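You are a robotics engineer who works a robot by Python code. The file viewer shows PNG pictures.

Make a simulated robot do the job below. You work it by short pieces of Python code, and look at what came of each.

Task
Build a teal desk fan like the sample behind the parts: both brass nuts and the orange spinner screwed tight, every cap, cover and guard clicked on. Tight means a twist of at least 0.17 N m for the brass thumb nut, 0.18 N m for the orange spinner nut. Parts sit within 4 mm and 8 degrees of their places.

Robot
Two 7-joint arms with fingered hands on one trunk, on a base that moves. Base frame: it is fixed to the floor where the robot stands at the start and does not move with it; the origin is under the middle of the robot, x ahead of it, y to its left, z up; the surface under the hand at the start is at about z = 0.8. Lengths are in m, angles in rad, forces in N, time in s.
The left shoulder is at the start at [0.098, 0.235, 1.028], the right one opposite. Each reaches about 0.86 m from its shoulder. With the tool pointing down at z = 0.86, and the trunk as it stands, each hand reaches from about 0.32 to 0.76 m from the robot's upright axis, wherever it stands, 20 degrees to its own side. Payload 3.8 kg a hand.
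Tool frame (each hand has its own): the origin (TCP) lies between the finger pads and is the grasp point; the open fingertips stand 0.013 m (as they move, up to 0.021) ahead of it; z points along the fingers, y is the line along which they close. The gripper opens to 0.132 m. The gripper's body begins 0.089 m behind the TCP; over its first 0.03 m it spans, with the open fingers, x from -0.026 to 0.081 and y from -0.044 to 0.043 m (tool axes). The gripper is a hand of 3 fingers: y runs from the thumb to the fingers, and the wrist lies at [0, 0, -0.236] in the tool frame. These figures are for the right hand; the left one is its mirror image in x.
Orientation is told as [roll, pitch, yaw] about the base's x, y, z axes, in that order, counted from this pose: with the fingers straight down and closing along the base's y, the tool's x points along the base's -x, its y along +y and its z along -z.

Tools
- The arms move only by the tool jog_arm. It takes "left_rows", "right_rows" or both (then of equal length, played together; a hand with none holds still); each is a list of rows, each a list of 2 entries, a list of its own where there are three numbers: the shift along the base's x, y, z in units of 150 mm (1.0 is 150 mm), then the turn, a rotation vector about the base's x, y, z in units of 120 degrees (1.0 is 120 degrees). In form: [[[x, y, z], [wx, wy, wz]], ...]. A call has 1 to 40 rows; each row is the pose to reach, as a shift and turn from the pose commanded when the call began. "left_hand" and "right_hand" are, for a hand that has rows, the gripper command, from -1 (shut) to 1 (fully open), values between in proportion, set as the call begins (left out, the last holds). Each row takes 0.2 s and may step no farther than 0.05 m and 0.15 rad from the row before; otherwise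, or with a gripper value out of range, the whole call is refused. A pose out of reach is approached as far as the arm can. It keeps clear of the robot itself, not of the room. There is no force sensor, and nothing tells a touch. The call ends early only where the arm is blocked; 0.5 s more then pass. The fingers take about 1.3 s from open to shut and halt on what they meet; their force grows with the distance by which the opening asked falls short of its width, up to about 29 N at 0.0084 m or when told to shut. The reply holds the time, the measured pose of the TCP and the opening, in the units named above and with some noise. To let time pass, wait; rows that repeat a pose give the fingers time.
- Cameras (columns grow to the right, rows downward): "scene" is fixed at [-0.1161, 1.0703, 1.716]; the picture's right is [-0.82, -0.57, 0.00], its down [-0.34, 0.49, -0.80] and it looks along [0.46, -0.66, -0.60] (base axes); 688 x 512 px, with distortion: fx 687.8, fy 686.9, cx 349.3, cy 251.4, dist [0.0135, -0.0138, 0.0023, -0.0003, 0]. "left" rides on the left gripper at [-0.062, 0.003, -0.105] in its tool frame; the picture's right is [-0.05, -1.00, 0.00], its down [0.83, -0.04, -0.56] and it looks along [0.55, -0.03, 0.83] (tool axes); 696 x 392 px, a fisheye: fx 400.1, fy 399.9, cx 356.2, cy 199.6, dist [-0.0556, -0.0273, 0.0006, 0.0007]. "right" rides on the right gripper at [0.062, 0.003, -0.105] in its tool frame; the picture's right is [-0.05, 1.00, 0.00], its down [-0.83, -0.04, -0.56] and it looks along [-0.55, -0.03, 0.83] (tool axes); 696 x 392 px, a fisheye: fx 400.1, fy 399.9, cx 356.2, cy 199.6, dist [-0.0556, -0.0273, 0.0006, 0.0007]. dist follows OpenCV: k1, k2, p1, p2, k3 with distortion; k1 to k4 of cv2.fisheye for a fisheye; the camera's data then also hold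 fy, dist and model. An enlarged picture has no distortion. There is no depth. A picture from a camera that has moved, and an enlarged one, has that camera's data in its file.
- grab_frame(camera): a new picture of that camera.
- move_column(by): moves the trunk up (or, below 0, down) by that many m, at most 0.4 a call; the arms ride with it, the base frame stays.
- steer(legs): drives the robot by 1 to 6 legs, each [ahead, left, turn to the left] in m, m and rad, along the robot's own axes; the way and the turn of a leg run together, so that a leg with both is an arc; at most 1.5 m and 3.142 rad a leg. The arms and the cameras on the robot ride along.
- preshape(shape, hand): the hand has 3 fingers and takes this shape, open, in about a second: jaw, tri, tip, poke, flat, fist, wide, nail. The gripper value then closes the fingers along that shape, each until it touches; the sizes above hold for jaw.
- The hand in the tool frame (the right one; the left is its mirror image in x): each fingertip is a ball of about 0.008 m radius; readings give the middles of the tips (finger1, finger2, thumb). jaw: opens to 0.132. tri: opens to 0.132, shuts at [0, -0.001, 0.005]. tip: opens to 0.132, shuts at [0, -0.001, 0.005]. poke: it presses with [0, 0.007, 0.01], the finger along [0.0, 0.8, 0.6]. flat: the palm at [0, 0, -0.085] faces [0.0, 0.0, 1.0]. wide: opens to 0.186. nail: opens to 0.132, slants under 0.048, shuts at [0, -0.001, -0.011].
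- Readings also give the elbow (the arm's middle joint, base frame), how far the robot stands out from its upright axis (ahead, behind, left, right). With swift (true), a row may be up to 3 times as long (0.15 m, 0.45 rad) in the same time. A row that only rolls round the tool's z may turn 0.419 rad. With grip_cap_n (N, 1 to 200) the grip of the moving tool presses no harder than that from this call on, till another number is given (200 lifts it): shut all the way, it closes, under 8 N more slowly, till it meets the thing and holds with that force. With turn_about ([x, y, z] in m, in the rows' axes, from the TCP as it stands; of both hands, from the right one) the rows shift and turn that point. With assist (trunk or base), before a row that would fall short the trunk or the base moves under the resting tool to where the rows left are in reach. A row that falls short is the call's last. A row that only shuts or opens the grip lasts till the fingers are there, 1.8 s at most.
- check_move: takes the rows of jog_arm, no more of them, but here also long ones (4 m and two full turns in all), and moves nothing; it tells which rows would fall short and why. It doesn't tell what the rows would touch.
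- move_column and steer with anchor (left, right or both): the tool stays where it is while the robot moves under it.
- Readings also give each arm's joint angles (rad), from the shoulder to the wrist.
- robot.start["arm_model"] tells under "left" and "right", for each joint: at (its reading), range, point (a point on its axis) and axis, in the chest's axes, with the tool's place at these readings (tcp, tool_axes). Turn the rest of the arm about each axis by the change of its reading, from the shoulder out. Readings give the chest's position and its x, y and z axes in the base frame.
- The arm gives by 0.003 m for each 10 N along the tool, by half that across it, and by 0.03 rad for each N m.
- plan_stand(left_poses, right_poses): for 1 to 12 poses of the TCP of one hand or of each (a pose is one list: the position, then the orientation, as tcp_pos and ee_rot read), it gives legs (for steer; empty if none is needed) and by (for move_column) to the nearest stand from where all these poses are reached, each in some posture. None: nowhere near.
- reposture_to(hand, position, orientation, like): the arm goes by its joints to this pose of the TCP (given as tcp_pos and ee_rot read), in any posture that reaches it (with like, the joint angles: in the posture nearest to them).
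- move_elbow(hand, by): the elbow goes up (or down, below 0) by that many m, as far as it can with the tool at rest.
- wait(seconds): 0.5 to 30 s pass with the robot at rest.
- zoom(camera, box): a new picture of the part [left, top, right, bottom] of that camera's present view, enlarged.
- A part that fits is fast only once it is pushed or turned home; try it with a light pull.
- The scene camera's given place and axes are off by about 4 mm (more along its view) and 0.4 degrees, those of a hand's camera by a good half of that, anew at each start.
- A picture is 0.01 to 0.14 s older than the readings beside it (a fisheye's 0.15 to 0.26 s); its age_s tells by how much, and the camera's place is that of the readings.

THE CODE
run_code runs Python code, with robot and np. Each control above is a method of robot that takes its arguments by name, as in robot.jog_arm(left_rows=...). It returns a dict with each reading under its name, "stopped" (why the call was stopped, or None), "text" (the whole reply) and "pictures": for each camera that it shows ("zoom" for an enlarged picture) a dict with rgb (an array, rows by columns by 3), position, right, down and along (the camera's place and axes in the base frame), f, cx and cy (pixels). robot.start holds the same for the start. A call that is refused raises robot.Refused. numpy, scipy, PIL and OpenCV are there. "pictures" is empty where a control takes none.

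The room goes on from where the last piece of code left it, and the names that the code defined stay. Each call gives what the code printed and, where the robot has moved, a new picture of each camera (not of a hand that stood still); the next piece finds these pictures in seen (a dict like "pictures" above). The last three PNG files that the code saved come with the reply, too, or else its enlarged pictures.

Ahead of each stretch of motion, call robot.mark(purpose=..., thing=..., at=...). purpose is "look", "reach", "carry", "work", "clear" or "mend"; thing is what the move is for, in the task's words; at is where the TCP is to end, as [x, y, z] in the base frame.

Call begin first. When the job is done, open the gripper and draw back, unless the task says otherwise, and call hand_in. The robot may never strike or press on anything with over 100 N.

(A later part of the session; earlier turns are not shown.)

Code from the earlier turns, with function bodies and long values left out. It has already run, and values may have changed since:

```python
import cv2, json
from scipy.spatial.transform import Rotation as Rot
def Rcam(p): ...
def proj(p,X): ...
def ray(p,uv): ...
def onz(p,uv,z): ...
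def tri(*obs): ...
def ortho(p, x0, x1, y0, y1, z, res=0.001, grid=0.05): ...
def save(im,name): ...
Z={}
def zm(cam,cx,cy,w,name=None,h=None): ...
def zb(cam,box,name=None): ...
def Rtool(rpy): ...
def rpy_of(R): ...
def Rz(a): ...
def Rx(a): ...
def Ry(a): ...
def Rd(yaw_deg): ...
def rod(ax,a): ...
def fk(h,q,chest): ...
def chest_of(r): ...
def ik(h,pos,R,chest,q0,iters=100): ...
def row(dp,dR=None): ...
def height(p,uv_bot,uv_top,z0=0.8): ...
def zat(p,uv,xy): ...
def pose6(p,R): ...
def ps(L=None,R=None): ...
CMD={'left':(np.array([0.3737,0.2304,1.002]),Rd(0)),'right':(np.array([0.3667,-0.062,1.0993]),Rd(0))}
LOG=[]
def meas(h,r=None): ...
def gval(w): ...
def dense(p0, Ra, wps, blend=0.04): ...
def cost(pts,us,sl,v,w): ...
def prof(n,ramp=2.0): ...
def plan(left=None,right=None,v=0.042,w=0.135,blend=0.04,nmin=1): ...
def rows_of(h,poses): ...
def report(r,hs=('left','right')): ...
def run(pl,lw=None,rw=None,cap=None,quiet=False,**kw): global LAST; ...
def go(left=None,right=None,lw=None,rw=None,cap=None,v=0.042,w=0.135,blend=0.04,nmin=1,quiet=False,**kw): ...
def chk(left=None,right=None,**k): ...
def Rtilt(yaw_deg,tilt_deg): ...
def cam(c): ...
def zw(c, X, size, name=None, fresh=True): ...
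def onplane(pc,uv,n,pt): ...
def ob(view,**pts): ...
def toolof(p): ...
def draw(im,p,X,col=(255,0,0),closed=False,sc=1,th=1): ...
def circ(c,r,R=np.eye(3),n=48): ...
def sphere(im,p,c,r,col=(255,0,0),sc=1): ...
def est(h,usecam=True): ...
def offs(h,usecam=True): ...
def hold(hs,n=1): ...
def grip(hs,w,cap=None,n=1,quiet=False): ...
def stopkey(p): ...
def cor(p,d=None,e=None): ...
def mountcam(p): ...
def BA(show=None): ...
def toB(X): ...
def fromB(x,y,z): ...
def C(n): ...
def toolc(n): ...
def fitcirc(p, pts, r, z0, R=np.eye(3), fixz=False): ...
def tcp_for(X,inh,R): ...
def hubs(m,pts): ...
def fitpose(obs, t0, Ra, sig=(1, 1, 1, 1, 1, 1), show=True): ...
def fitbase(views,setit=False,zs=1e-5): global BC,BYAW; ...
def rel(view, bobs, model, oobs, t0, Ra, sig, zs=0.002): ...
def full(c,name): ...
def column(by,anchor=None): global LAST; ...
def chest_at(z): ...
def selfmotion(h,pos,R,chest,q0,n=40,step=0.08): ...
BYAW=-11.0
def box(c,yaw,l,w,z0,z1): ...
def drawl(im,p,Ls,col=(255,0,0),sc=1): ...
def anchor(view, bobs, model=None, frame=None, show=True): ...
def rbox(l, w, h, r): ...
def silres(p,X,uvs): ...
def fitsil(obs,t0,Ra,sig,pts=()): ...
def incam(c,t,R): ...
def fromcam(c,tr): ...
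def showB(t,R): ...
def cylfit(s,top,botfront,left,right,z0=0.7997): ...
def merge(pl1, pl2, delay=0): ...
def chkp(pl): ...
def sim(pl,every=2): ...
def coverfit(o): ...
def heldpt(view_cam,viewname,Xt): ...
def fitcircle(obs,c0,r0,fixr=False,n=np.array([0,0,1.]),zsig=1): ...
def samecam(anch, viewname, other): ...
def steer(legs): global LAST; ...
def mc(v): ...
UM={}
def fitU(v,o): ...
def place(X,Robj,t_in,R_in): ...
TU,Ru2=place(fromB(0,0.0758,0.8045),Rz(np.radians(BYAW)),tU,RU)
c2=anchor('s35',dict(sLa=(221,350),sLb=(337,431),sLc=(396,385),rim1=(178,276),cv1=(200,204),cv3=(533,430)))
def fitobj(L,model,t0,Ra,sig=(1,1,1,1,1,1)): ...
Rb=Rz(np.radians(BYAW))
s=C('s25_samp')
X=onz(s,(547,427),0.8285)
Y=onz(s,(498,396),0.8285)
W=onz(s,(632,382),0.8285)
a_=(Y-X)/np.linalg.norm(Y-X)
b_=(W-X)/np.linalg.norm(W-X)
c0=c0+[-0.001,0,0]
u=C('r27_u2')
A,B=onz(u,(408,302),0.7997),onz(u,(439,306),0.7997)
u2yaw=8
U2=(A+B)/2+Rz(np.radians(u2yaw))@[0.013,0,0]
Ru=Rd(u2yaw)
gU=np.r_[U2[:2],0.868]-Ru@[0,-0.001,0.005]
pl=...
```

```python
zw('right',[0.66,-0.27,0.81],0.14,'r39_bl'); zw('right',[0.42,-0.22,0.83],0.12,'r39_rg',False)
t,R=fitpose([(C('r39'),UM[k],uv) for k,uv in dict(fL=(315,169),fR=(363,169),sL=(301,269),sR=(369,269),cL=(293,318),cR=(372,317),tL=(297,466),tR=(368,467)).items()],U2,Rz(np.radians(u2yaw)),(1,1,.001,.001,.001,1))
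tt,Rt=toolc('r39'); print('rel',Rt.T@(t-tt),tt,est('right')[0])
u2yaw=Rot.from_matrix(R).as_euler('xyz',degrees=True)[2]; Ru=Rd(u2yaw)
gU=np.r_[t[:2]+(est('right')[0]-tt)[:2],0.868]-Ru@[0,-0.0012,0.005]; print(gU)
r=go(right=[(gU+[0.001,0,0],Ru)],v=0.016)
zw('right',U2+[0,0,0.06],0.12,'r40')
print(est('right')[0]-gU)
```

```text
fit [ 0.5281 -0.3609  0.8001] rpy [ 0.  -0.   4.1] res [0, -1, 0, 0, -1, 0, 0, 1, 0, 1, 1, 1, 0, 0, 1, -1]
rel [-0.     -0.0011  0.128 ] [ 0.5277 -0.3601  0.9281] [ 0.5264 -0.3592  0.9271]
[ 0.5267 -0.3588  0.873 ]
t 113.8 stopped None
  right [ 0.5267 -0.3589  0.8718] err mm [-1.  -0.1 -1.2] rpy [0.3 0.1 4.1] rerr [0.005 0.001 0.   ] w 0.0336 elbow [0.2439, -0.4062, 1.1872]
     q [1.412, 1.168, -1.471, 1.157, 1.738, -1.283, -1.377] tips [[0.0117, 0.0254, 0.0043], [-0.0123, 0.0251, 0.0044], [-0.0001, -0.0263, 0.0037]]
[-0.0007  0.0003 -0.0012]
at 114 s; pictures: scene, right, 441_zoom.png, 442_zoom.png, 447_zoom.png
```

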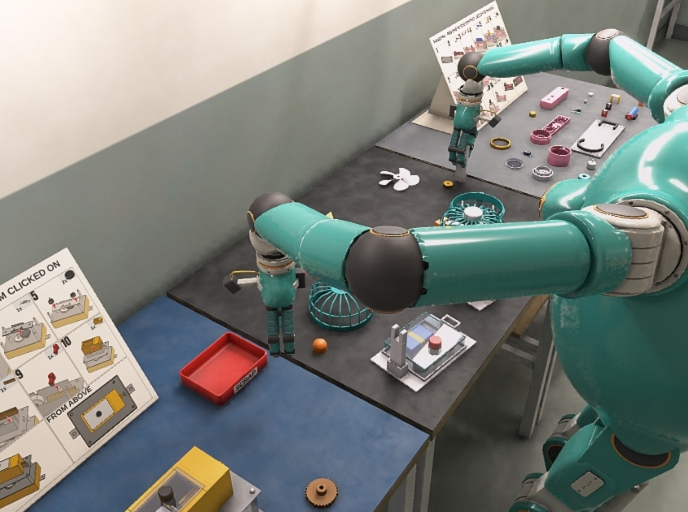

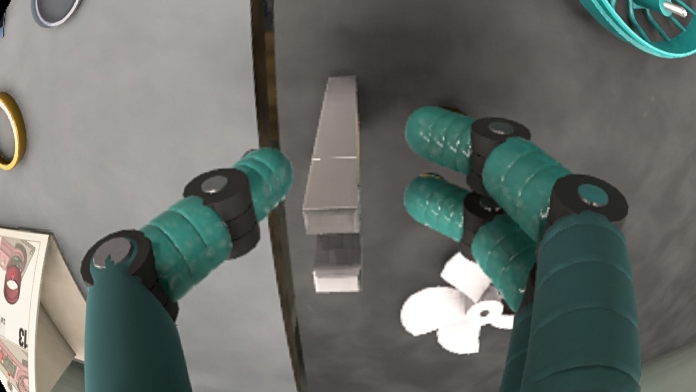

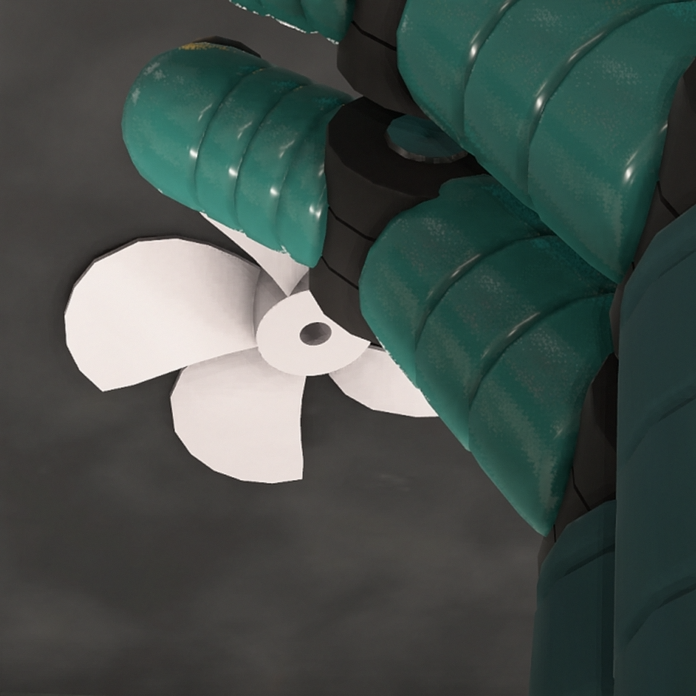

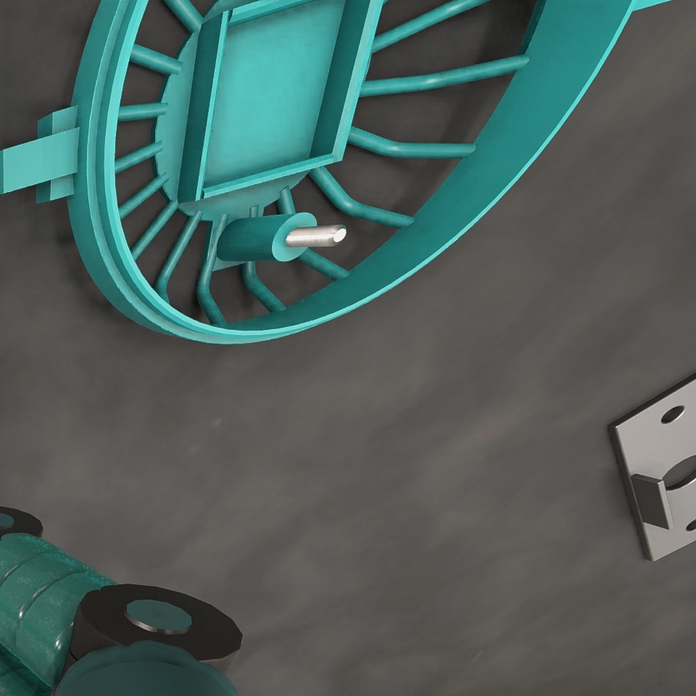

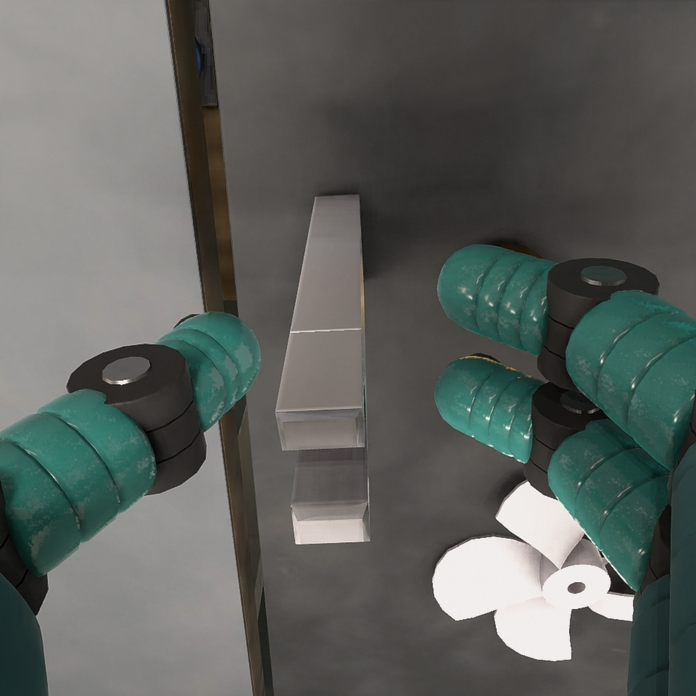

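```python
t,R=fitU('r40',dict(fL=(315,197),fR=(360,195),sL=(290,331),sR=(361,329),cL=(275,412),cR=(363,408),tL=(295,545),tR=(369,541)))
d=Ru@np.array([t[0],t[1]+0.0015,0]); print(d)
r=run({'right':[(CMD['right'][0]+d,Ru)]},quiet=True)
r=grip(['right'],0,cap=15)
TU=fromB(0,-0.0758,0.8045)+[0,0,0.072]+Rd(BYAW)@[0,0.002,0]
robot.mark(purpose='carry',thing='second upright to the right socket',at=list(TU))
cR=CMD['right'][0]
pl=plan(right=[(cR+[0,0,0.10],Ru),((0.49,-0.1,1.0),Rd(0)),((0.45,0.12,1.0),Rd(-6)),(TU+[0.02,0,0.10],Rd(BYAW)),(TU+[0,0,0.045],Rd(BYAW))],blend=0.06); sim(pl,3); chkp(pl)
zw('right',U2+[0,0,0.06],0.12,'r41')
```

```text
fit [-0.0028 -0.0034  0.0741] rpy [ 179.8    0.2 -179.3] res [1, -1, -1, 0, 0, 1, 0, 1, 1, 0, 0, -3, -1, 0, 0, 1]
rel rot deg [-0.06 -0.08 -0.68]
[ 0.0029 -0.0017  0.    ]
t 115.8 stopped None
  right [ 0.5281 -0.3597  0.8722] err mm [-2.6  0.8 -0.8] rpy [0.3 0.1 4.1] rerr [0.005 0.001 0.   ] w 0.0094 elbow [0.2404, -0.4053, 1.187]
     q [1.412, 1.161, -1.47, 1.136, 1.742, -1.285, -1.391] tips [[0.0122, 0.0113, 0.0043], [-0.0118, 0.0122, 0.0048], [-0.0001, -0.012, 0.0024]]
0  r [ 0.531 -0.36   0.883] el [ 0.24 -0.4   1.19] e0 gap 0.47
3  r [ 0.524 -0.321  0.975] el [ 0.24 -0.4   1.24] e0 gap 0.47
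6  r [ 0.506 -0.203  0.989] el [ 0.26 -0.37  1.25] e0 gap 0.47
9  r [ 0.487 -0.085  0.999] el [ 0.3  -0.32  1.25] e0 gap 0.47
12  r [0.466 0.033 1.   ] el [ 0.33 -0.23  1.26] e0 gap 0.42
15  r [0.408 0.131 0.993] el [ 0.33 -0.16  1.26] e0 gap 0.32
18  r [0.301 0.161 0.956] el [ 0.33 -0.13  1.25] e0 gap 0.28
20  r [0.282 0.163 0.922] el [ 0.33 -0.12  1.23] e0 gap 0.28
{'right': [1.86, 0.31, -1.51, 1.78, 1.65, -1.31, 0.44]}
21 rows: every row is in reach
right fingertips at the last pose, as now bent (base frame): [[0.271, 0.176, 0.916], [0.295, 0.172, 0.916], [0.279, 0.151, 0.918]]
at 116 s; pictures: scene, right, 454_zoom.png
```

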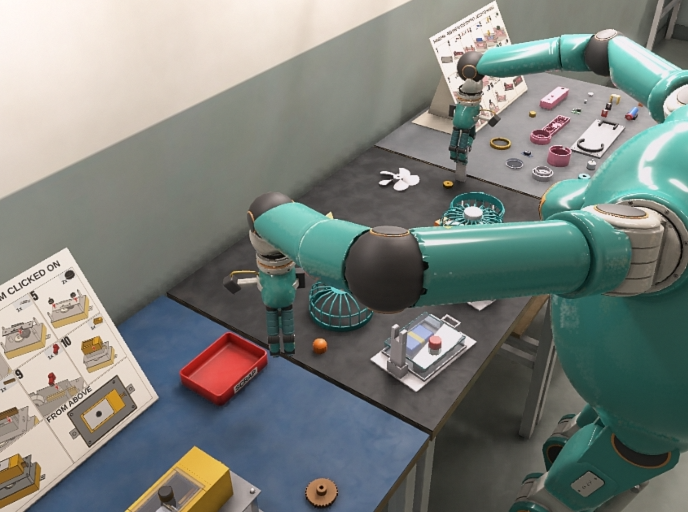

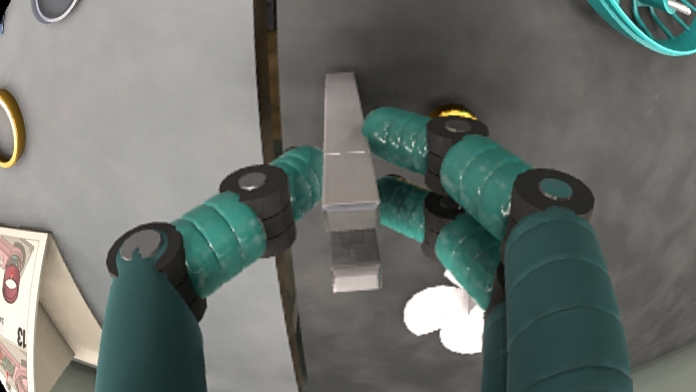

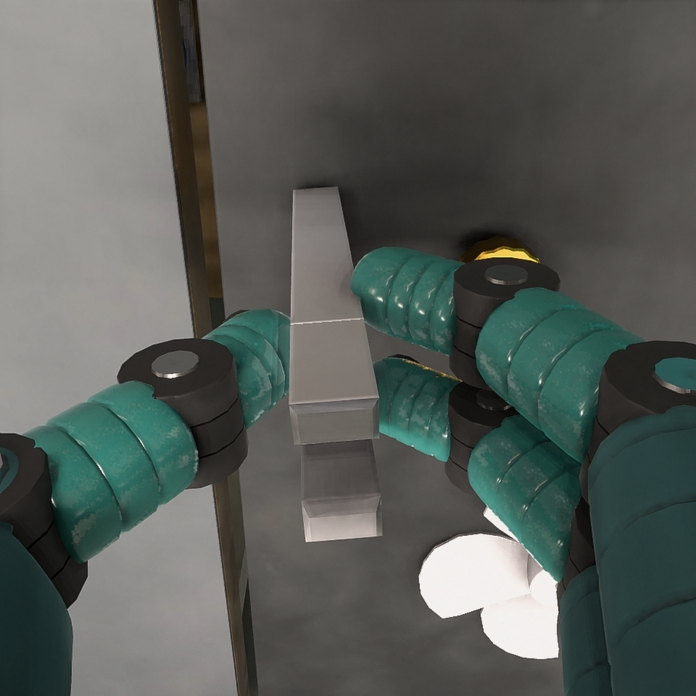

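```python
tU,RU=fitU('r41',dict(fL=(293,189),fR=(338,187),sL=(290,324),sR=(363,319),cL=(289,404),cR=(378,398),tL=(305,542),tR=(382,536)))
TU,Ru2=place(fromB(0,-0.0758,0.8045),Rz(np.radians(BYAW)),tU,RU); print(TU,np.degrees(rpy_of(Ru2)))
pl=plan(right=[(cR+[0,0,0.10],Ru),((0.49,-0.1,1.0),Rd(0)),((0.45,0.13,1.0),Ru2),(TU+[0.02,0,0.10],Ru2),(TU+[0,0,0.038],Ru2)],blend=0.06)
r=run(pl)
zw('right',fromB(0,-0.06,0.85),0.16,'r42'); zw('scene',fromB(0,-0.06,0.85),0.15,'s42'); zw('left',fromB(0,-0.06,0.85),0.15,'l42')
```

```text
fit [-0.0005 -0.0042  0.0727] rpy [ 176.8   -0.  -179.4] res [1, 0, 0, 0, 0, 1, 0, 1, 1, 2, 0, -2, 0, 0, -1, -1]
rel rot deg [-3.13  0.19 -0.58]
[0.2814 0.1614 0.8773] [ 3.2451 -0.0787 -9.522 ]
t 120.5 stopped None
  right [0.2795 0.1596 0.9134] err mm [-1.9 -1.8 -1.9] rpy [ 3.4 -0.1 -9.8] rerr [ 0.002 -0.    -0.005] w 0.008 elbow [0.3309, -0.1357, 1.2328]
     q [1.864, 0.349, -1.539, 1.85, 1.604, -1.23, 0.471] tips [[0.0122, 0.0113, 0.0043], [-0.0118, 0.0122, 0.0048], [-0.0001, -0.0118, 0.0041]]
at 121 s; pictures: scene, right, 458_zoom.png, 460_zoom.png, 462_zoom.png
```

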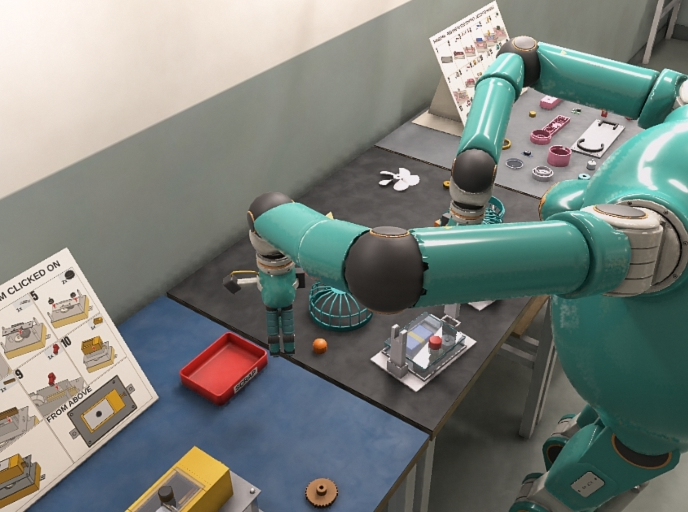

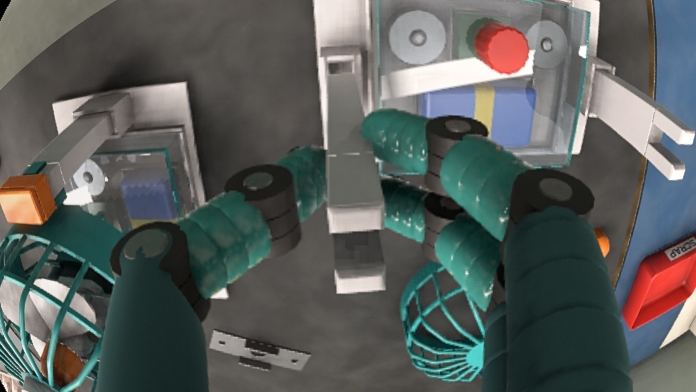

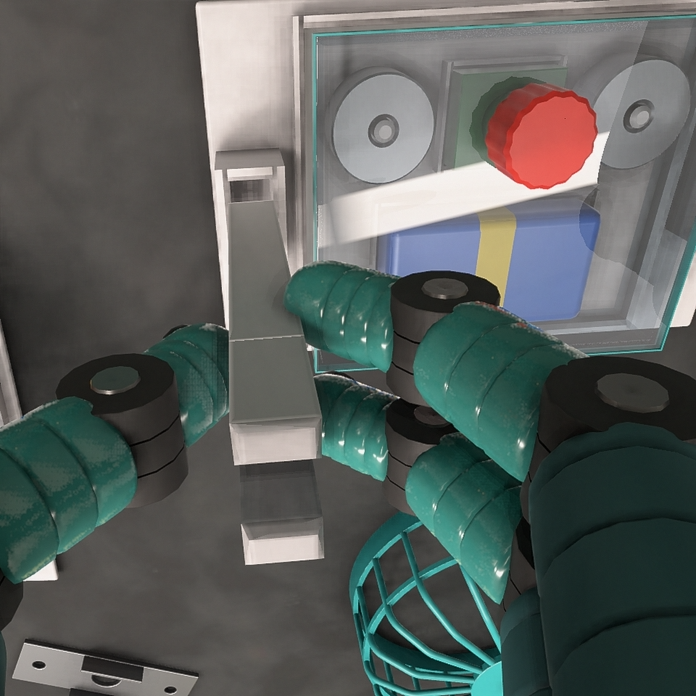

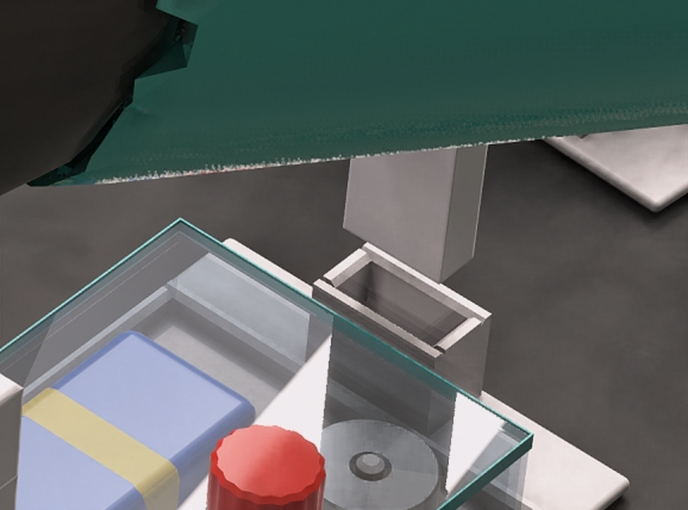

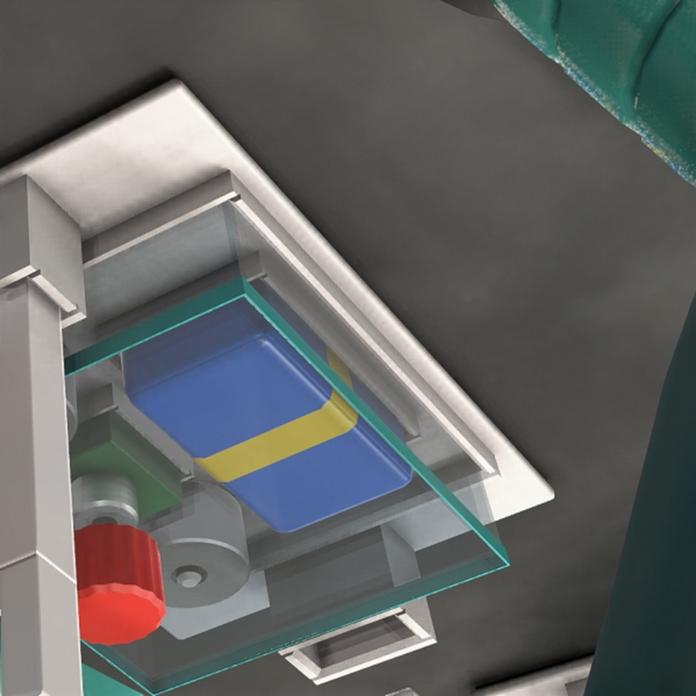

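```python
c1=anchor('r42',dict(sRb=(213,168),sRc=(284,166),pegR=(383,131),pegL=(639,117),cv4=(314,33),cv1=(662,351),cv2=(313,373)))
c2=anchor('s42',dict(sRd=(313,284),sRa=(366,241),sRb=(492,315),sRc=(437,359),cv2=(181,218),cv4=(533,434),pegR=(370,461)))
t,R=fitobj([(c1,dict(fL=(231,203),fR=(273,201),sL=(230,341),sR=(304,336),cL=(231,423),cR=(321,416),tL=(246,564),tR=(325,557))),(c2,dict(fR=(442,284),gR=(344,228),fL=(474,257)))],UM,fromB(0,-0.0758,0.84),Rb)
```

```text
r42 anchor [ 1.7  1.2 -0.9  0.4  0.9  5.4] res [1, 1, 0, -1, 1, 0, 1, 1, -2, 0, -1, 0, 1, 0]
s42 anchor [ 0.9  0.4  0.  -0.1  0.1  2. ] res [0, 0, 3, 0, -1, -1, -2, -1, -1, 1, 0, 0, 1, 1]
 fit [0.2825 0.1604 0.844 ] rpy [ -0.6  -0.2 -10.1] res [-5, -3, -1, -4, -2, -1, 0, -1, 0, 1, 2, -3, -1, 3, 0, 2, -4, 1, -2, 0, -2, 1]
in base mm [  0.7 -76.5 844. ] rpy [-0.6 -0.2  0. ]
at 121 s; pictures: none, as the robot has not moved
```

```python
z0=est('right')[0][2]; c=CMD['right'][0]+[-0.0008,0.0005,0]; Ru2=Rx(np.radians(0.3))@Ru2
r=run({'right':[(c+[0,0,-dz],Ru2) for dz in(0.003,0.009,0.014,0.018,0.021)]})
dz=z0-est('right')[0][2]; print(dz)
if dz>0.0178:
    r=run({'right':[(c+[0,0,-dz],Ru2) for dz in(0.025,0.031,0.036,0.039,0.0405)]}); print(z0-est('right')[0][2])
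zw('right',fromB(0,-0.06,0.85),0.16,'r43'); zw('scene',fromB(0,-0.06,0.85),0.15,'s43')
```

```text
t 121.9 stopped None
  right [0.2797 0.1606 0.8946] err mm [-0.9 -1.3  0.3] rpy [ 3.4 -0.1 -9.7] rerr [-0.002 -0.    -0.003] w 0.008 elbow [0.3328, -0.1332, 1.2212]
     q [1.833, 0.33, -1.571, 1.84, 1.562, -1.21, 0.478] tips [[0.0122, 0.0113, 0.0043], [-0.0118, 0.0122, 0.0048], [-0.0001, -0.0118, 0.0041]]
0.020404936078758373
t 123.3 stopped None
  right [0.28   0.163  0.8765] err mm [-0.6  1.1  1.7] rpy [ 3.4 -0.2 -9.8] rerr [-0.002 -0.003 -0.005] w 0.0086 elbow [0.3311, -0.1265, 1.2056]
     q [1.803, 0.307, -1.595, 1.822, 1.525, -1.192, 0.487] tips [[0.0122, 0.0113, 0.0043], [-0.0118, 0.0122, 0.0048], [-0.0001, -0.0118, 0.0041]]
0.03874143254332363
at 123 s; pictures: scene, right, 470_zoom.png, 472_zoom.png
```

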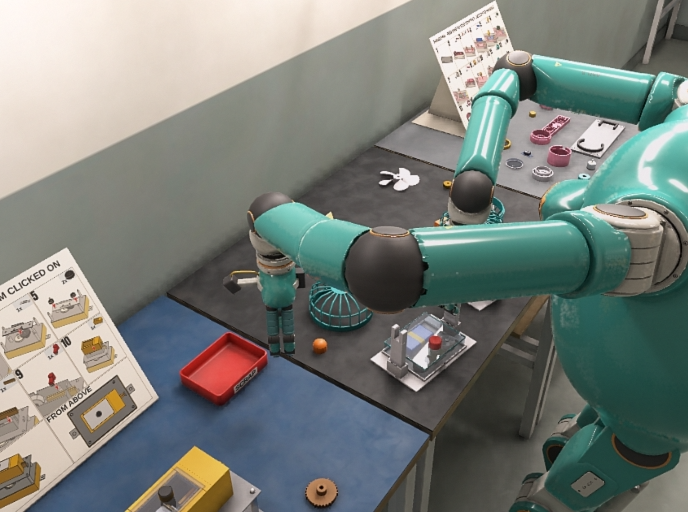

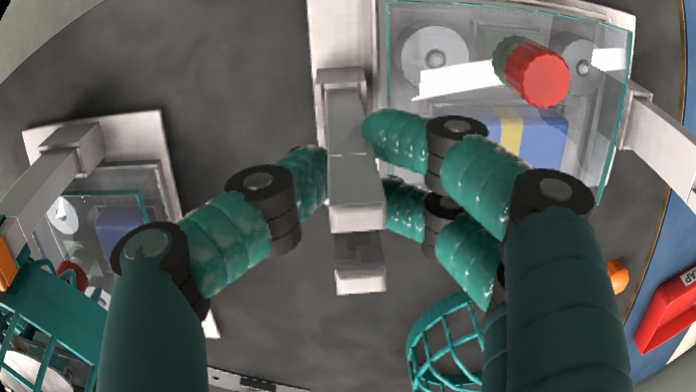

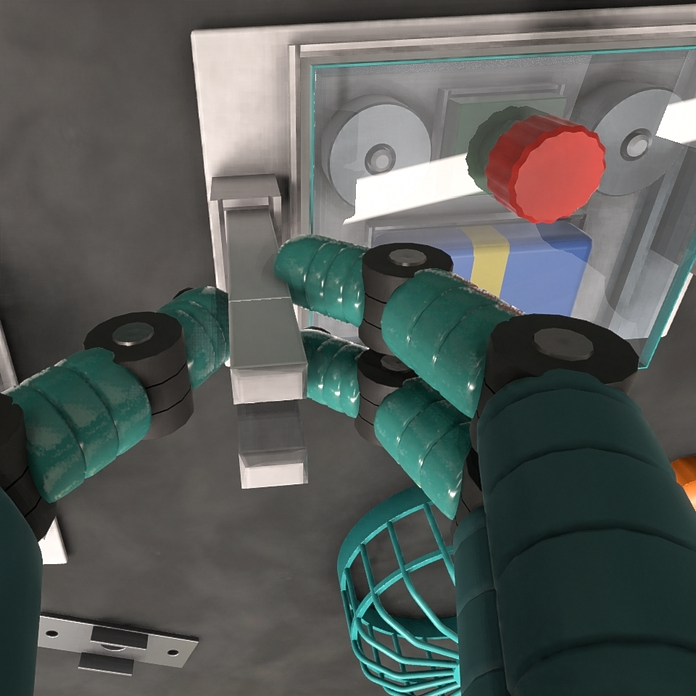

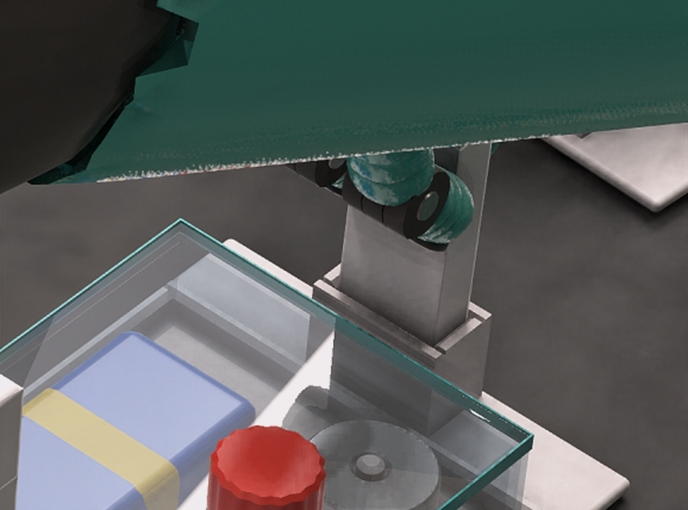

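```python
robot.mark(purpose='clear',thing='second upright',at=list(CMD['right'][0]+[0,0,0.07]))
r=grip(['right'],0.034,quiet=True)
a=zm('right',70,270,140,'r44_samp'); a['cam']='right'
save(a['rgb'],'a.png'); save(Z['r0_rg']['rgb'],'b.png'); save(zw('scene',[0.39,-0.15,0.86],0.3,'s44')['rgb'],'c.png')
```

```text
at 125 s; pictures: scene, right, a.png, b.png, c.png
```

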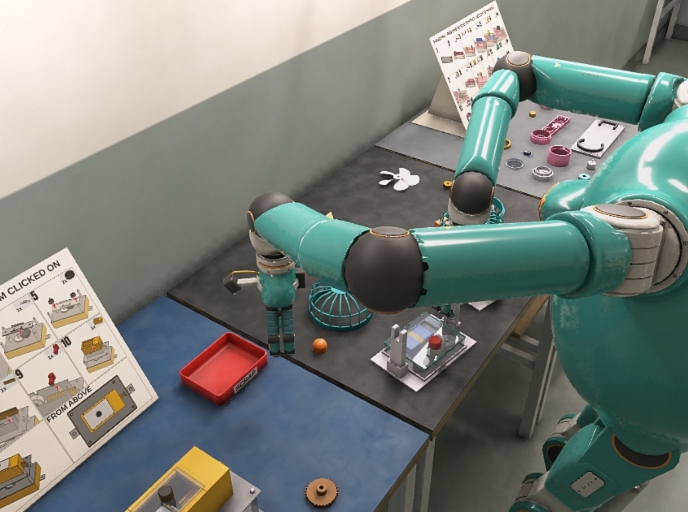

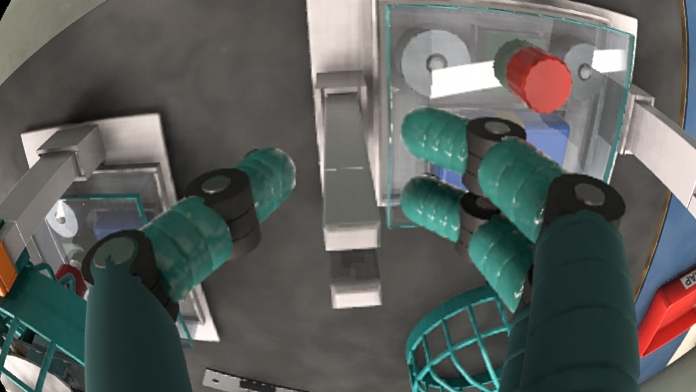

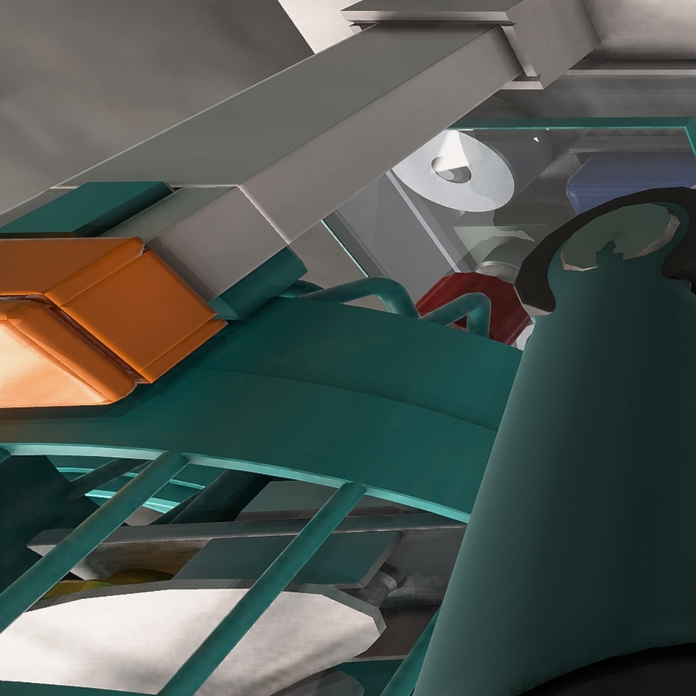

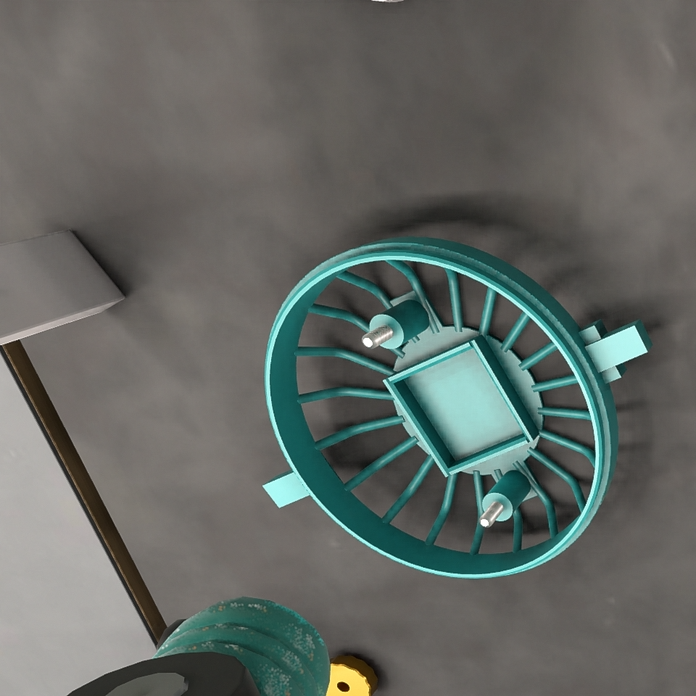

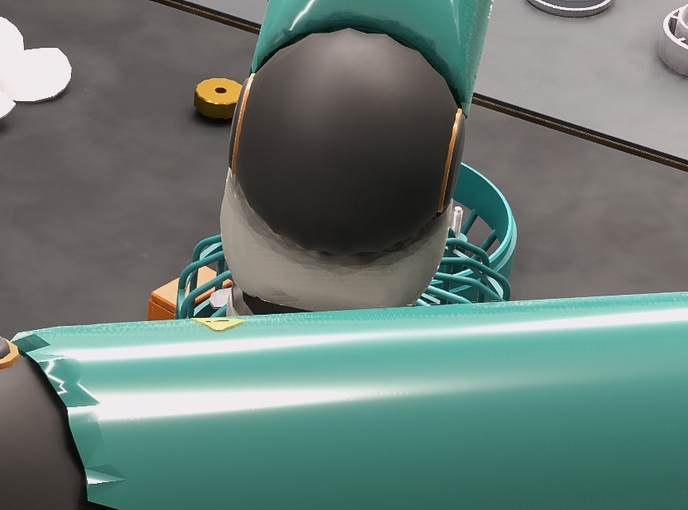

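```python
G={}
def T3(n,**o):
    X,res=tri(*[(C(v),uv) for v,uv in o.items()]); G[n]=X; print(n,X,res*1000); return X
T3('stA',r0_rg=(371,341),r19=(102,163),s_sample=(489,94),r34_rg=(316,466)); T3('stB',r0_rg=(486,520),r19=(270,326),r39_rg=(340,235),s_sample=(297,65),r34_rg=(397,574))
T3('boA',r0_rg=(386,331),r19=(146,183)); T3('boB',r0_rg=(498,506),r19=(288,328),r39_rg=(294,238))
T3('p1',r0_rg=(382,379),r19=(201,262)); T3('p2',r0_rg=(476,339),r19=(228,203)); T3('p3',r0_rg=(536,438),r19=(310,288),r39_rg=(342,160)); T3('p4',r0_rg=(449,476),r39_rg=(180,203))
T3('tPa',r0_rg=(636,325),r19=(291,106)); T3('tPb',r0_rg=(649,349),r19=(316,135)); T3('tMa',r0_rg=(262,484),r27=(450,561),r19=(173,360)); T3('tMb',r0_rg=(278,508),r27=(451,589),r19=(191,376))
GC=(G['stA']+G['stB'])/2; e=G['stB']-G['stA']; gyaw=np.degrees(np.arctan2(e[1],e[0])); print(GC,gyaw)
for k in G: print(k,np.round((Rz(-np.radians(gyaw))@(G[k]-np.r_[GC[:2],0.7997]))*1000,1))
x=fitcircle([(C('r0_rg'),[(266,392),(290,470),(370,550),(480,577),(560,535),(310,275)]),(C('r19'),[(47,120),(60,190),(130,300),(220,375),(100,52)]),(C('r39_rg'),[(300,328),(430,262),(530,160),(610,45)])],np.r_[GC[:2],0.845],0.062)
print('trunnion bottom',zat(C('r27'),(449,541),G['tMa']),'block',tri((C('r27'),(497,534)),(C('r39_rg'),(50,114))),tri((C('r27'),(498,519)),(C('r39_rg'),(38,122))))
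```

```text
stA [ 0.3797 -0.2331  0.8455] [0.2 0.7 0.2 0.8]
stB [ 0.4482 -0.2111  0.845 ] [0.4 0.2 0.9 0.3 1.2]
boA [ 0.3796 -0.2336  0.8304] [0.4 0.4]
boB [ 0.4476 -0.2117  0.83  ] [0.7 0.5 0.4]
p1 [ 0.4003 -0.2488  0.814 ] [0.4 0.4]
p2 [ 0.3879 -0.2094  0.8137] [0.6 0.6]
p3 [ 0.4274 -0.1955  0.8108] [0.7 1.8 1.6]
p4 [ 0.4411 -0.2374  0.8085] [1.1 1.1]
tPa [ 0.3832 -0.1449  0.8272] [0.7 0.7]
tPb [ 0.392  -0.1412  0.8253] [0. 0.]
tMa [ 0.435  -0.3042  0.8265] [0.4 0.4 0.2]
tMb [ 0.4451 -0.3013  0.8269] [0.4 1.2 0.8]
[ 0.4139 -0.2221  0.8452] 17.770340732830633
stA [-36.   -0.   45.8]
stB [36.  -0.  45.3]
boA [-36.2  -0.5  30.7]
boB [35.3 -0.4 30.3]
p1 [-21.2 -21.2  14.3]
p2 [-20.9  20.   14. ]
p3 [21.  21.2 11.1]
p4 [ 21.2 -22.9   8.8]
tPa [-5.7 82.9 27.5]
tPb [ 3.8 83.7 25.6]
tMa [ -5.  -84.7  26.8]
tMb [  5.5 -84.9  27.2]
circle [ 0.414  -0.2246  0.8392  0.0597] base mm [ 197.7 -432.5  839.2] res [-3, -1, 2, 2, -3, 2, 0, 0, -1, 1, 1, 0, 2, -1, 0]
trunnion bottom [ 0.4347 -0.3037  0.816 ] block (array([ 0.4259, -0.292 ,  0.8205]), array([0.0004, 0.0004])) (array([ 0.4261, -0.2911,  0.8115]), array([0.0002, 0.0002]))
at 125 s; pictures: none, as the robot has not moved
```

```python
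GC=np.array([0.414,-0.2235,0.7997]); Rg=Rd(gyaw-90); gG=GC+[0,0,0.027]-Rg@[0,-0.0005,0.005]
robot.mark(purpose='reach',thing='teal rear guard',at=list(gG))
c=CMD['right'][0]
pl=plan(right=[(c+[0.003,0.003,0.12],Ru2),((0.40,0.03,1.035),Rd(-35)),(gG+[0,0.02,0.16],Rd(gyaw-85)),(gG+[0,0,0.037],Rg)],blend=0.06); sim(pl,3); chkp(pl)
r=run(pl,rw=0.132)
zw('right',GC+[0,0,0.03],0.19,'r45'); zw('scene',fromB(0,0.0,0.86),0.22,'s45'); zw('scene',GC+[0,0,0.04],0.2,'s45_g')
```

```text
0  r [0.281 0.162 0.885] el [ 0.33 -0.13  1.21] e0 gap 0.30
3  r [0.296 0.15  0.988] el [ 0.33 -0.16  1.27] e0 gap 0.27
6  r [0.368 0.067 1.024] el [ 0.32 -0.23  1.29] e0 gap 0.36
9  r [ 0.404 -0.042  1.022] el [ 0.29 -0.32  1.29] e0 gap 0.45
12  r [ 0.412 -0.158  0.999] el [ 0.24 -0.4   1.28] e0 gap 0.47
15  r [ 0.414 -0.217  0.908] el [ 0.22 -0.42  1.24] e0 gap 0.47
17  r [ 0.414 -0.223  0.869] el [ 0.22 -0.42  1.23] e0 gap 0.47
{'right': [1.55, 1.28, -1.65, 1.88, 1.59, -1.15, 0.6]}
18 rows: every row is in reach
right fingertips at the last pose, as now bent (base frame): [[0.432, -0.205, 0.863], [0.439, -0.228, 0.863], [0.388, -0.232, 0.864]]
t 128.5 stopped None
  right [ 0.4131 -0.2243  0.8665] err mm [-1.4 -1.  -2.2] rpy [ -0.1   0.1 -72.1] rerr [0.001 0.003 0.002] w 0.1321 elbow [0.2217, -0.4258, 1.2231]
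     q [1.538, 1.283, -1.639, 1.887, 1.588, -1.154, 0.6] tips [[0.0118, 0.0739, 0.005], [-0.0123, 0.0741, 0.0062], [-0.0001, -0.075, 0.0049]]
at 128 s; pictures: scene, right, 482_zoom.png, 484_zoom.png, 486_zoom.png
```

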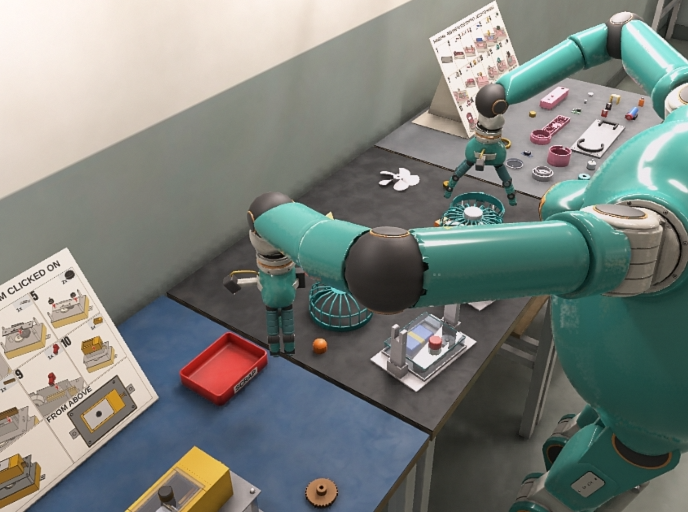

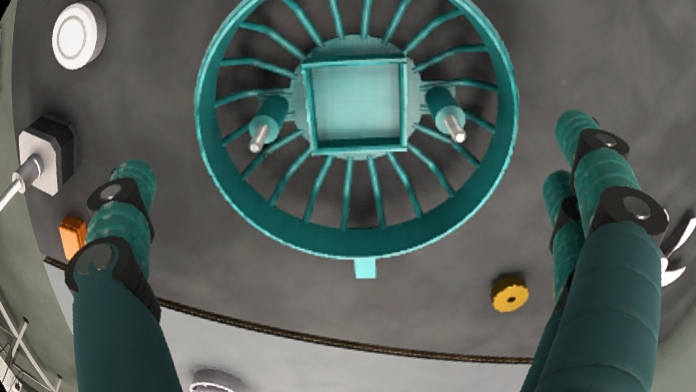

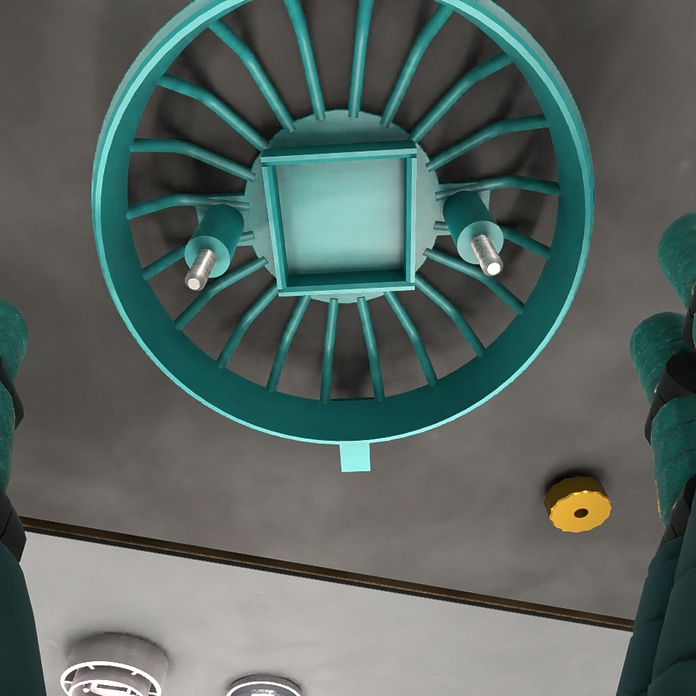

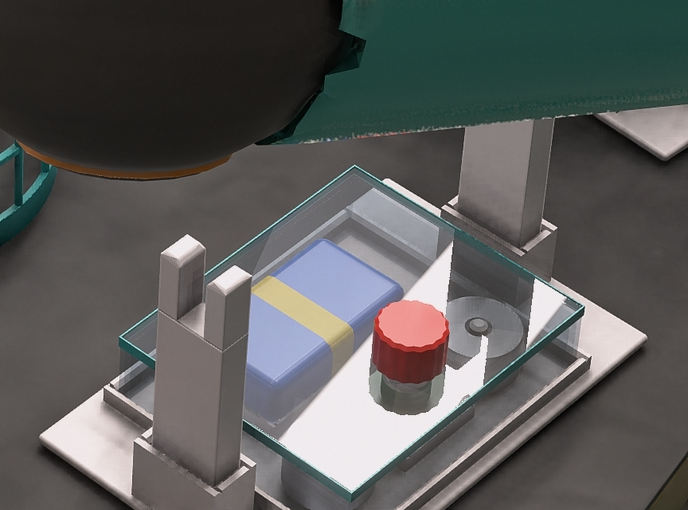

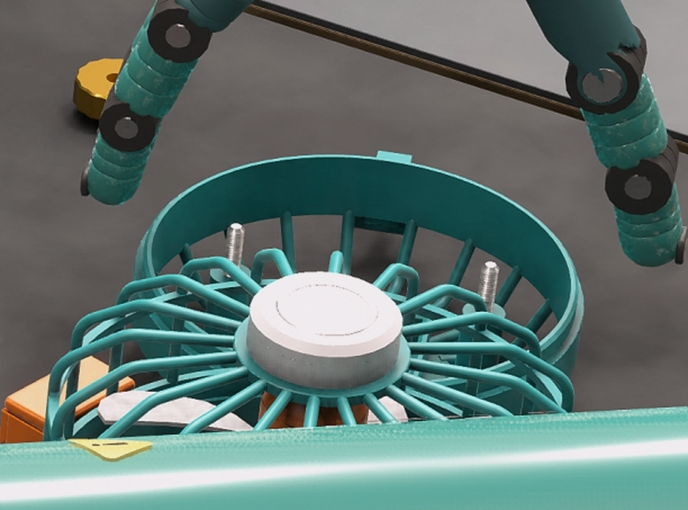

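```python
T3('stA',r45=(194,283),r0_rg=(371,341),r19=(102,163),s45_g=(490,265)); T3('stB',r45=(493,268),r0_rg=(486,520),r19=(270,326),s45_g=(235,227))
T3('p1',r45=(278,296),r0_rg=(382,379),r19=(201,262)); T3('p2',r45=(262,157),r0_rg=(476,339),r19=(228,203)); T3('p3',r45=(417,149),r0_rg=(536,438),r19=(310,288)); T3('p4',r45=(415,290),r0_rg=(449,476))
T3('tMa',r45=(341,472),r0_rg=(262,484),r27=(450,561)); T3('tMb',r45=(370,471),r0_rg=(278,508),r27=(451,589))
GM={'stA':(-.036,0,.0455),'stB':(.036,0,.0455),'p1':(-.021,-.021,.0125),'p2':(-.021,.021,.0125),'p3':(.021,.021,.0125),'p4':(.021,-.021,.0125),'tMa':(-.005,-.0845,.027),'tMb':(.005,-.0845,.027),'tPa':(-.005,.0845,.027),'tPb':(.005,.0845,.027)}
o45=dict(stA=(194,283),stB=(493,268),p1=(278,296),p2=(262,157),p3=(417,149),p4=(415,290),tMa=(341,472),tMb=(370,471))
t,R=fitpose([(C('r45'),GM[k],uv) for k,uv in o45.items()],GC,Rz(np.radians(gyaw)),(1,1,.002,.005,.005,1))
tt,Rt=toolc('r45'); print('in tool',Rt.T@(t-tt),tt,est('right')[0],np.degrees(rpy_of(Rt)))
for uv in[(91,200),(594,200),(100,200),(586,200)]: print([round(np.linalg.norm(onz(C('r45'),uv,t[2]+z)[:2]-t[:2]),4) for z in(0.033,0.0395)])
zm('right',50,160,100,'r45_mo')['cam']='right'; zm('right',75,60,120,'r45_ba')['cam']='right'; zm('right',80,235,80,'r45_cap')['cam']='right'
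```

```text
stA [ 0.3801 -0.2332  0.8457] [0.9 0.4 0.6 0.2]
stB [ 0.4481 -0.211   0.845 ] [0.2 0.4 0.1 0.6]
p1 [ 0.4006 -0.2484  0.8142] [0.7 0.7 0.4]
p2 [ 0.3883 -0.2092  0.814 ] [0.7 0.8 0.6]
p3 [ 0.4284 -0.1972  0.8077] [0.6 0.1 0.7]
p4 [ 0.4416 -0.2367  0.81  ] [0.3 0.3]
tMa [ 0.4357 -0.3041  0.8254] [0.5 0.7 0.4]
tMb [ 0.4453 -0.3008  0.8258] [0.7 1.1 0.7]
 fit [ 0.415  -0.2237  0.7966] rpy [-0.  -0.  18.2] res [1, 0, 0, 1, 1, -1, -1, 0, 0, -1, -1, -1, 0, 1, 0, 1]
in tool [0.0006 0.0027 0.0705] [ 0.4128 -0.2251  0.8671] [ 0.4126 -0.2245  0.8668] [ -0.1789   0.0342 -72.0395]
[np.float64(0.0637), np.float64(0.0613)]
[np.float64(0.0634), np.float64(0.0611)]
[np.float64(0.0615), np.float64(0.0593)]
[np.float64(0.0614), np.float64(0.0593)]
at 128 s; pictures: 489_zoom.png, 490_zoom.png, 491_zoom.png
```

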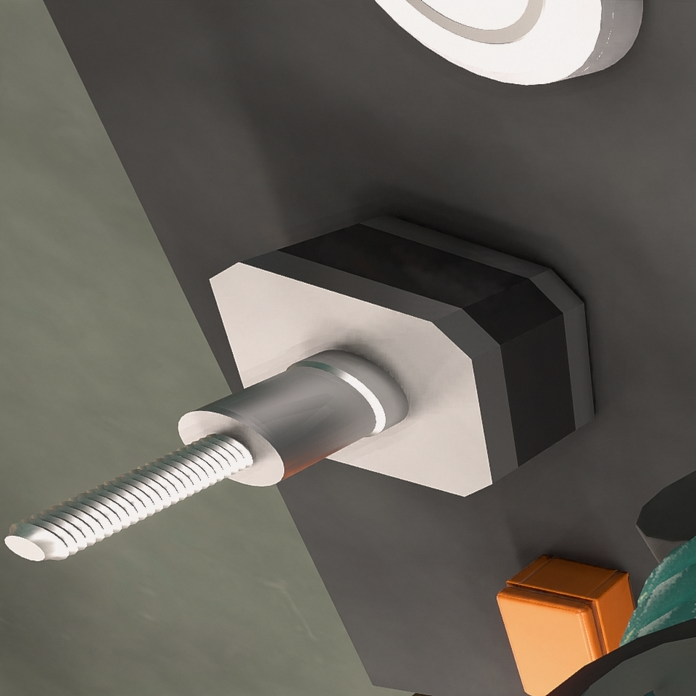

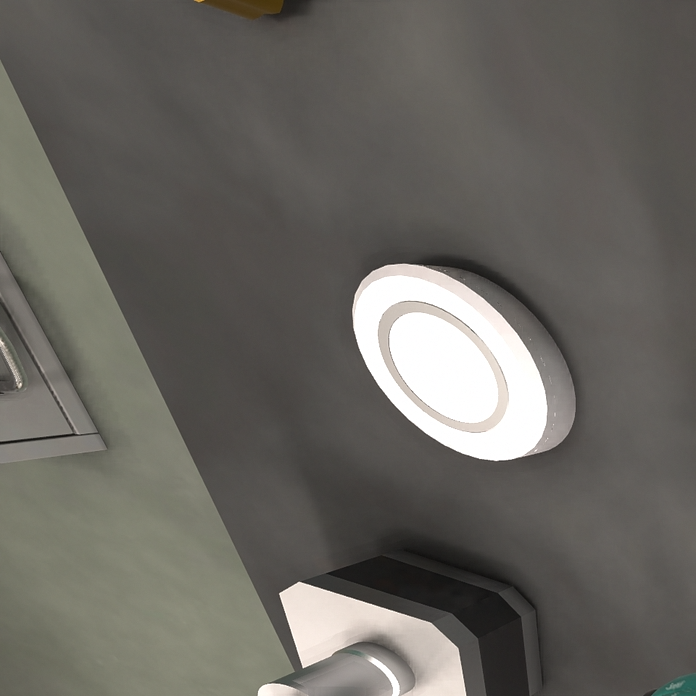

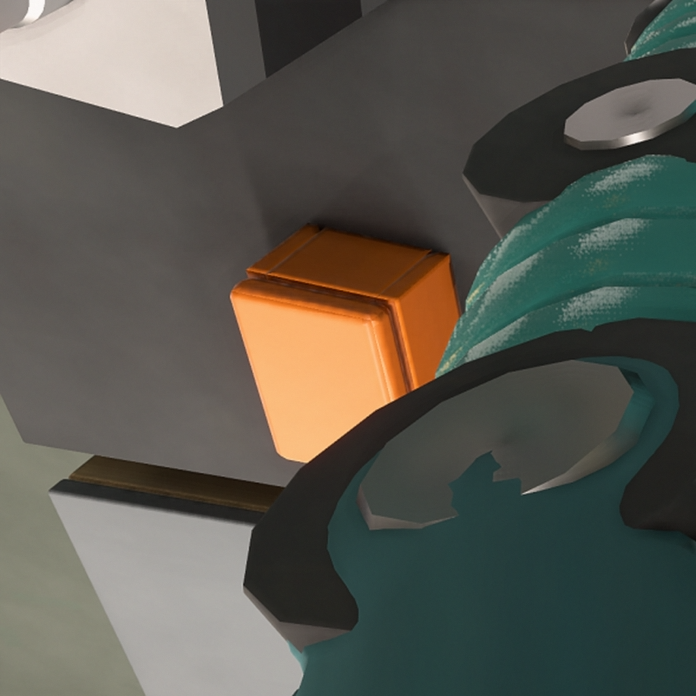

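```python
gyaw=18.1; Rg=Rd(gyaw-90); gG=np.array([0.4153,-0.2223,0.832])
r=go(right=[(gG+[0.0004,0.0003,0.02],Rg),(gG+[0.0004,0.0003,0],Rg)],v=0.01,blend=0.008)
e=est('right')[0]-gG; print(e)
if np.abs(e).max()<0.0025: r=grip(['right'],0,cap=15)
zw('right',GC+[0,0,0.03],0.19,'r46'); zw('scene',GC+[0,0,0.04],0.2,'s46_g')
```

```text
t 129.9 stopped None
  right [ 0.4135 -0.2234  0.8311] err mm [-2.2 -1.4 -0.9] rpy [ -0.1   0.1 -72.1] rerr [ 0.001  0.003 -0.004] w 0.1321 elbow [0.2323, -0.4143, 1.2057]
     q [1.489, 1.227, -1.682, 1.838, 1.541, -1.084, 0.609] tips [[0.0118, 0.0739, 0.005], [-0.0123, 0.0741, 0.0062], [-0.0001, -0.075, 0.0049]]
[-0.0019 -0.001  -0.0007]
t 131.2 stopped None
  right [ 0.4135 -0.2232  0.8312] err mm [-2.2 -1.2 -0.8] rpy [ -0.1   0.1 -72.1] rerr [ 0.001  0.003 -0.004] w 0.1235 elbow [0.2323, -0.4143, 1.2057]
     q [1.489, 1.227, -1.681, 1.84, 1.539, -1.084, 0.611] tips [[0.0117, 0.0684, 0.0062], [-0.0121, 0.0694, 0.0064], [-0.0002, -0.0687, 0.0048]]
at 131 s; pictures: scene, right, 496_zoom.png, 498_zoom.png
```

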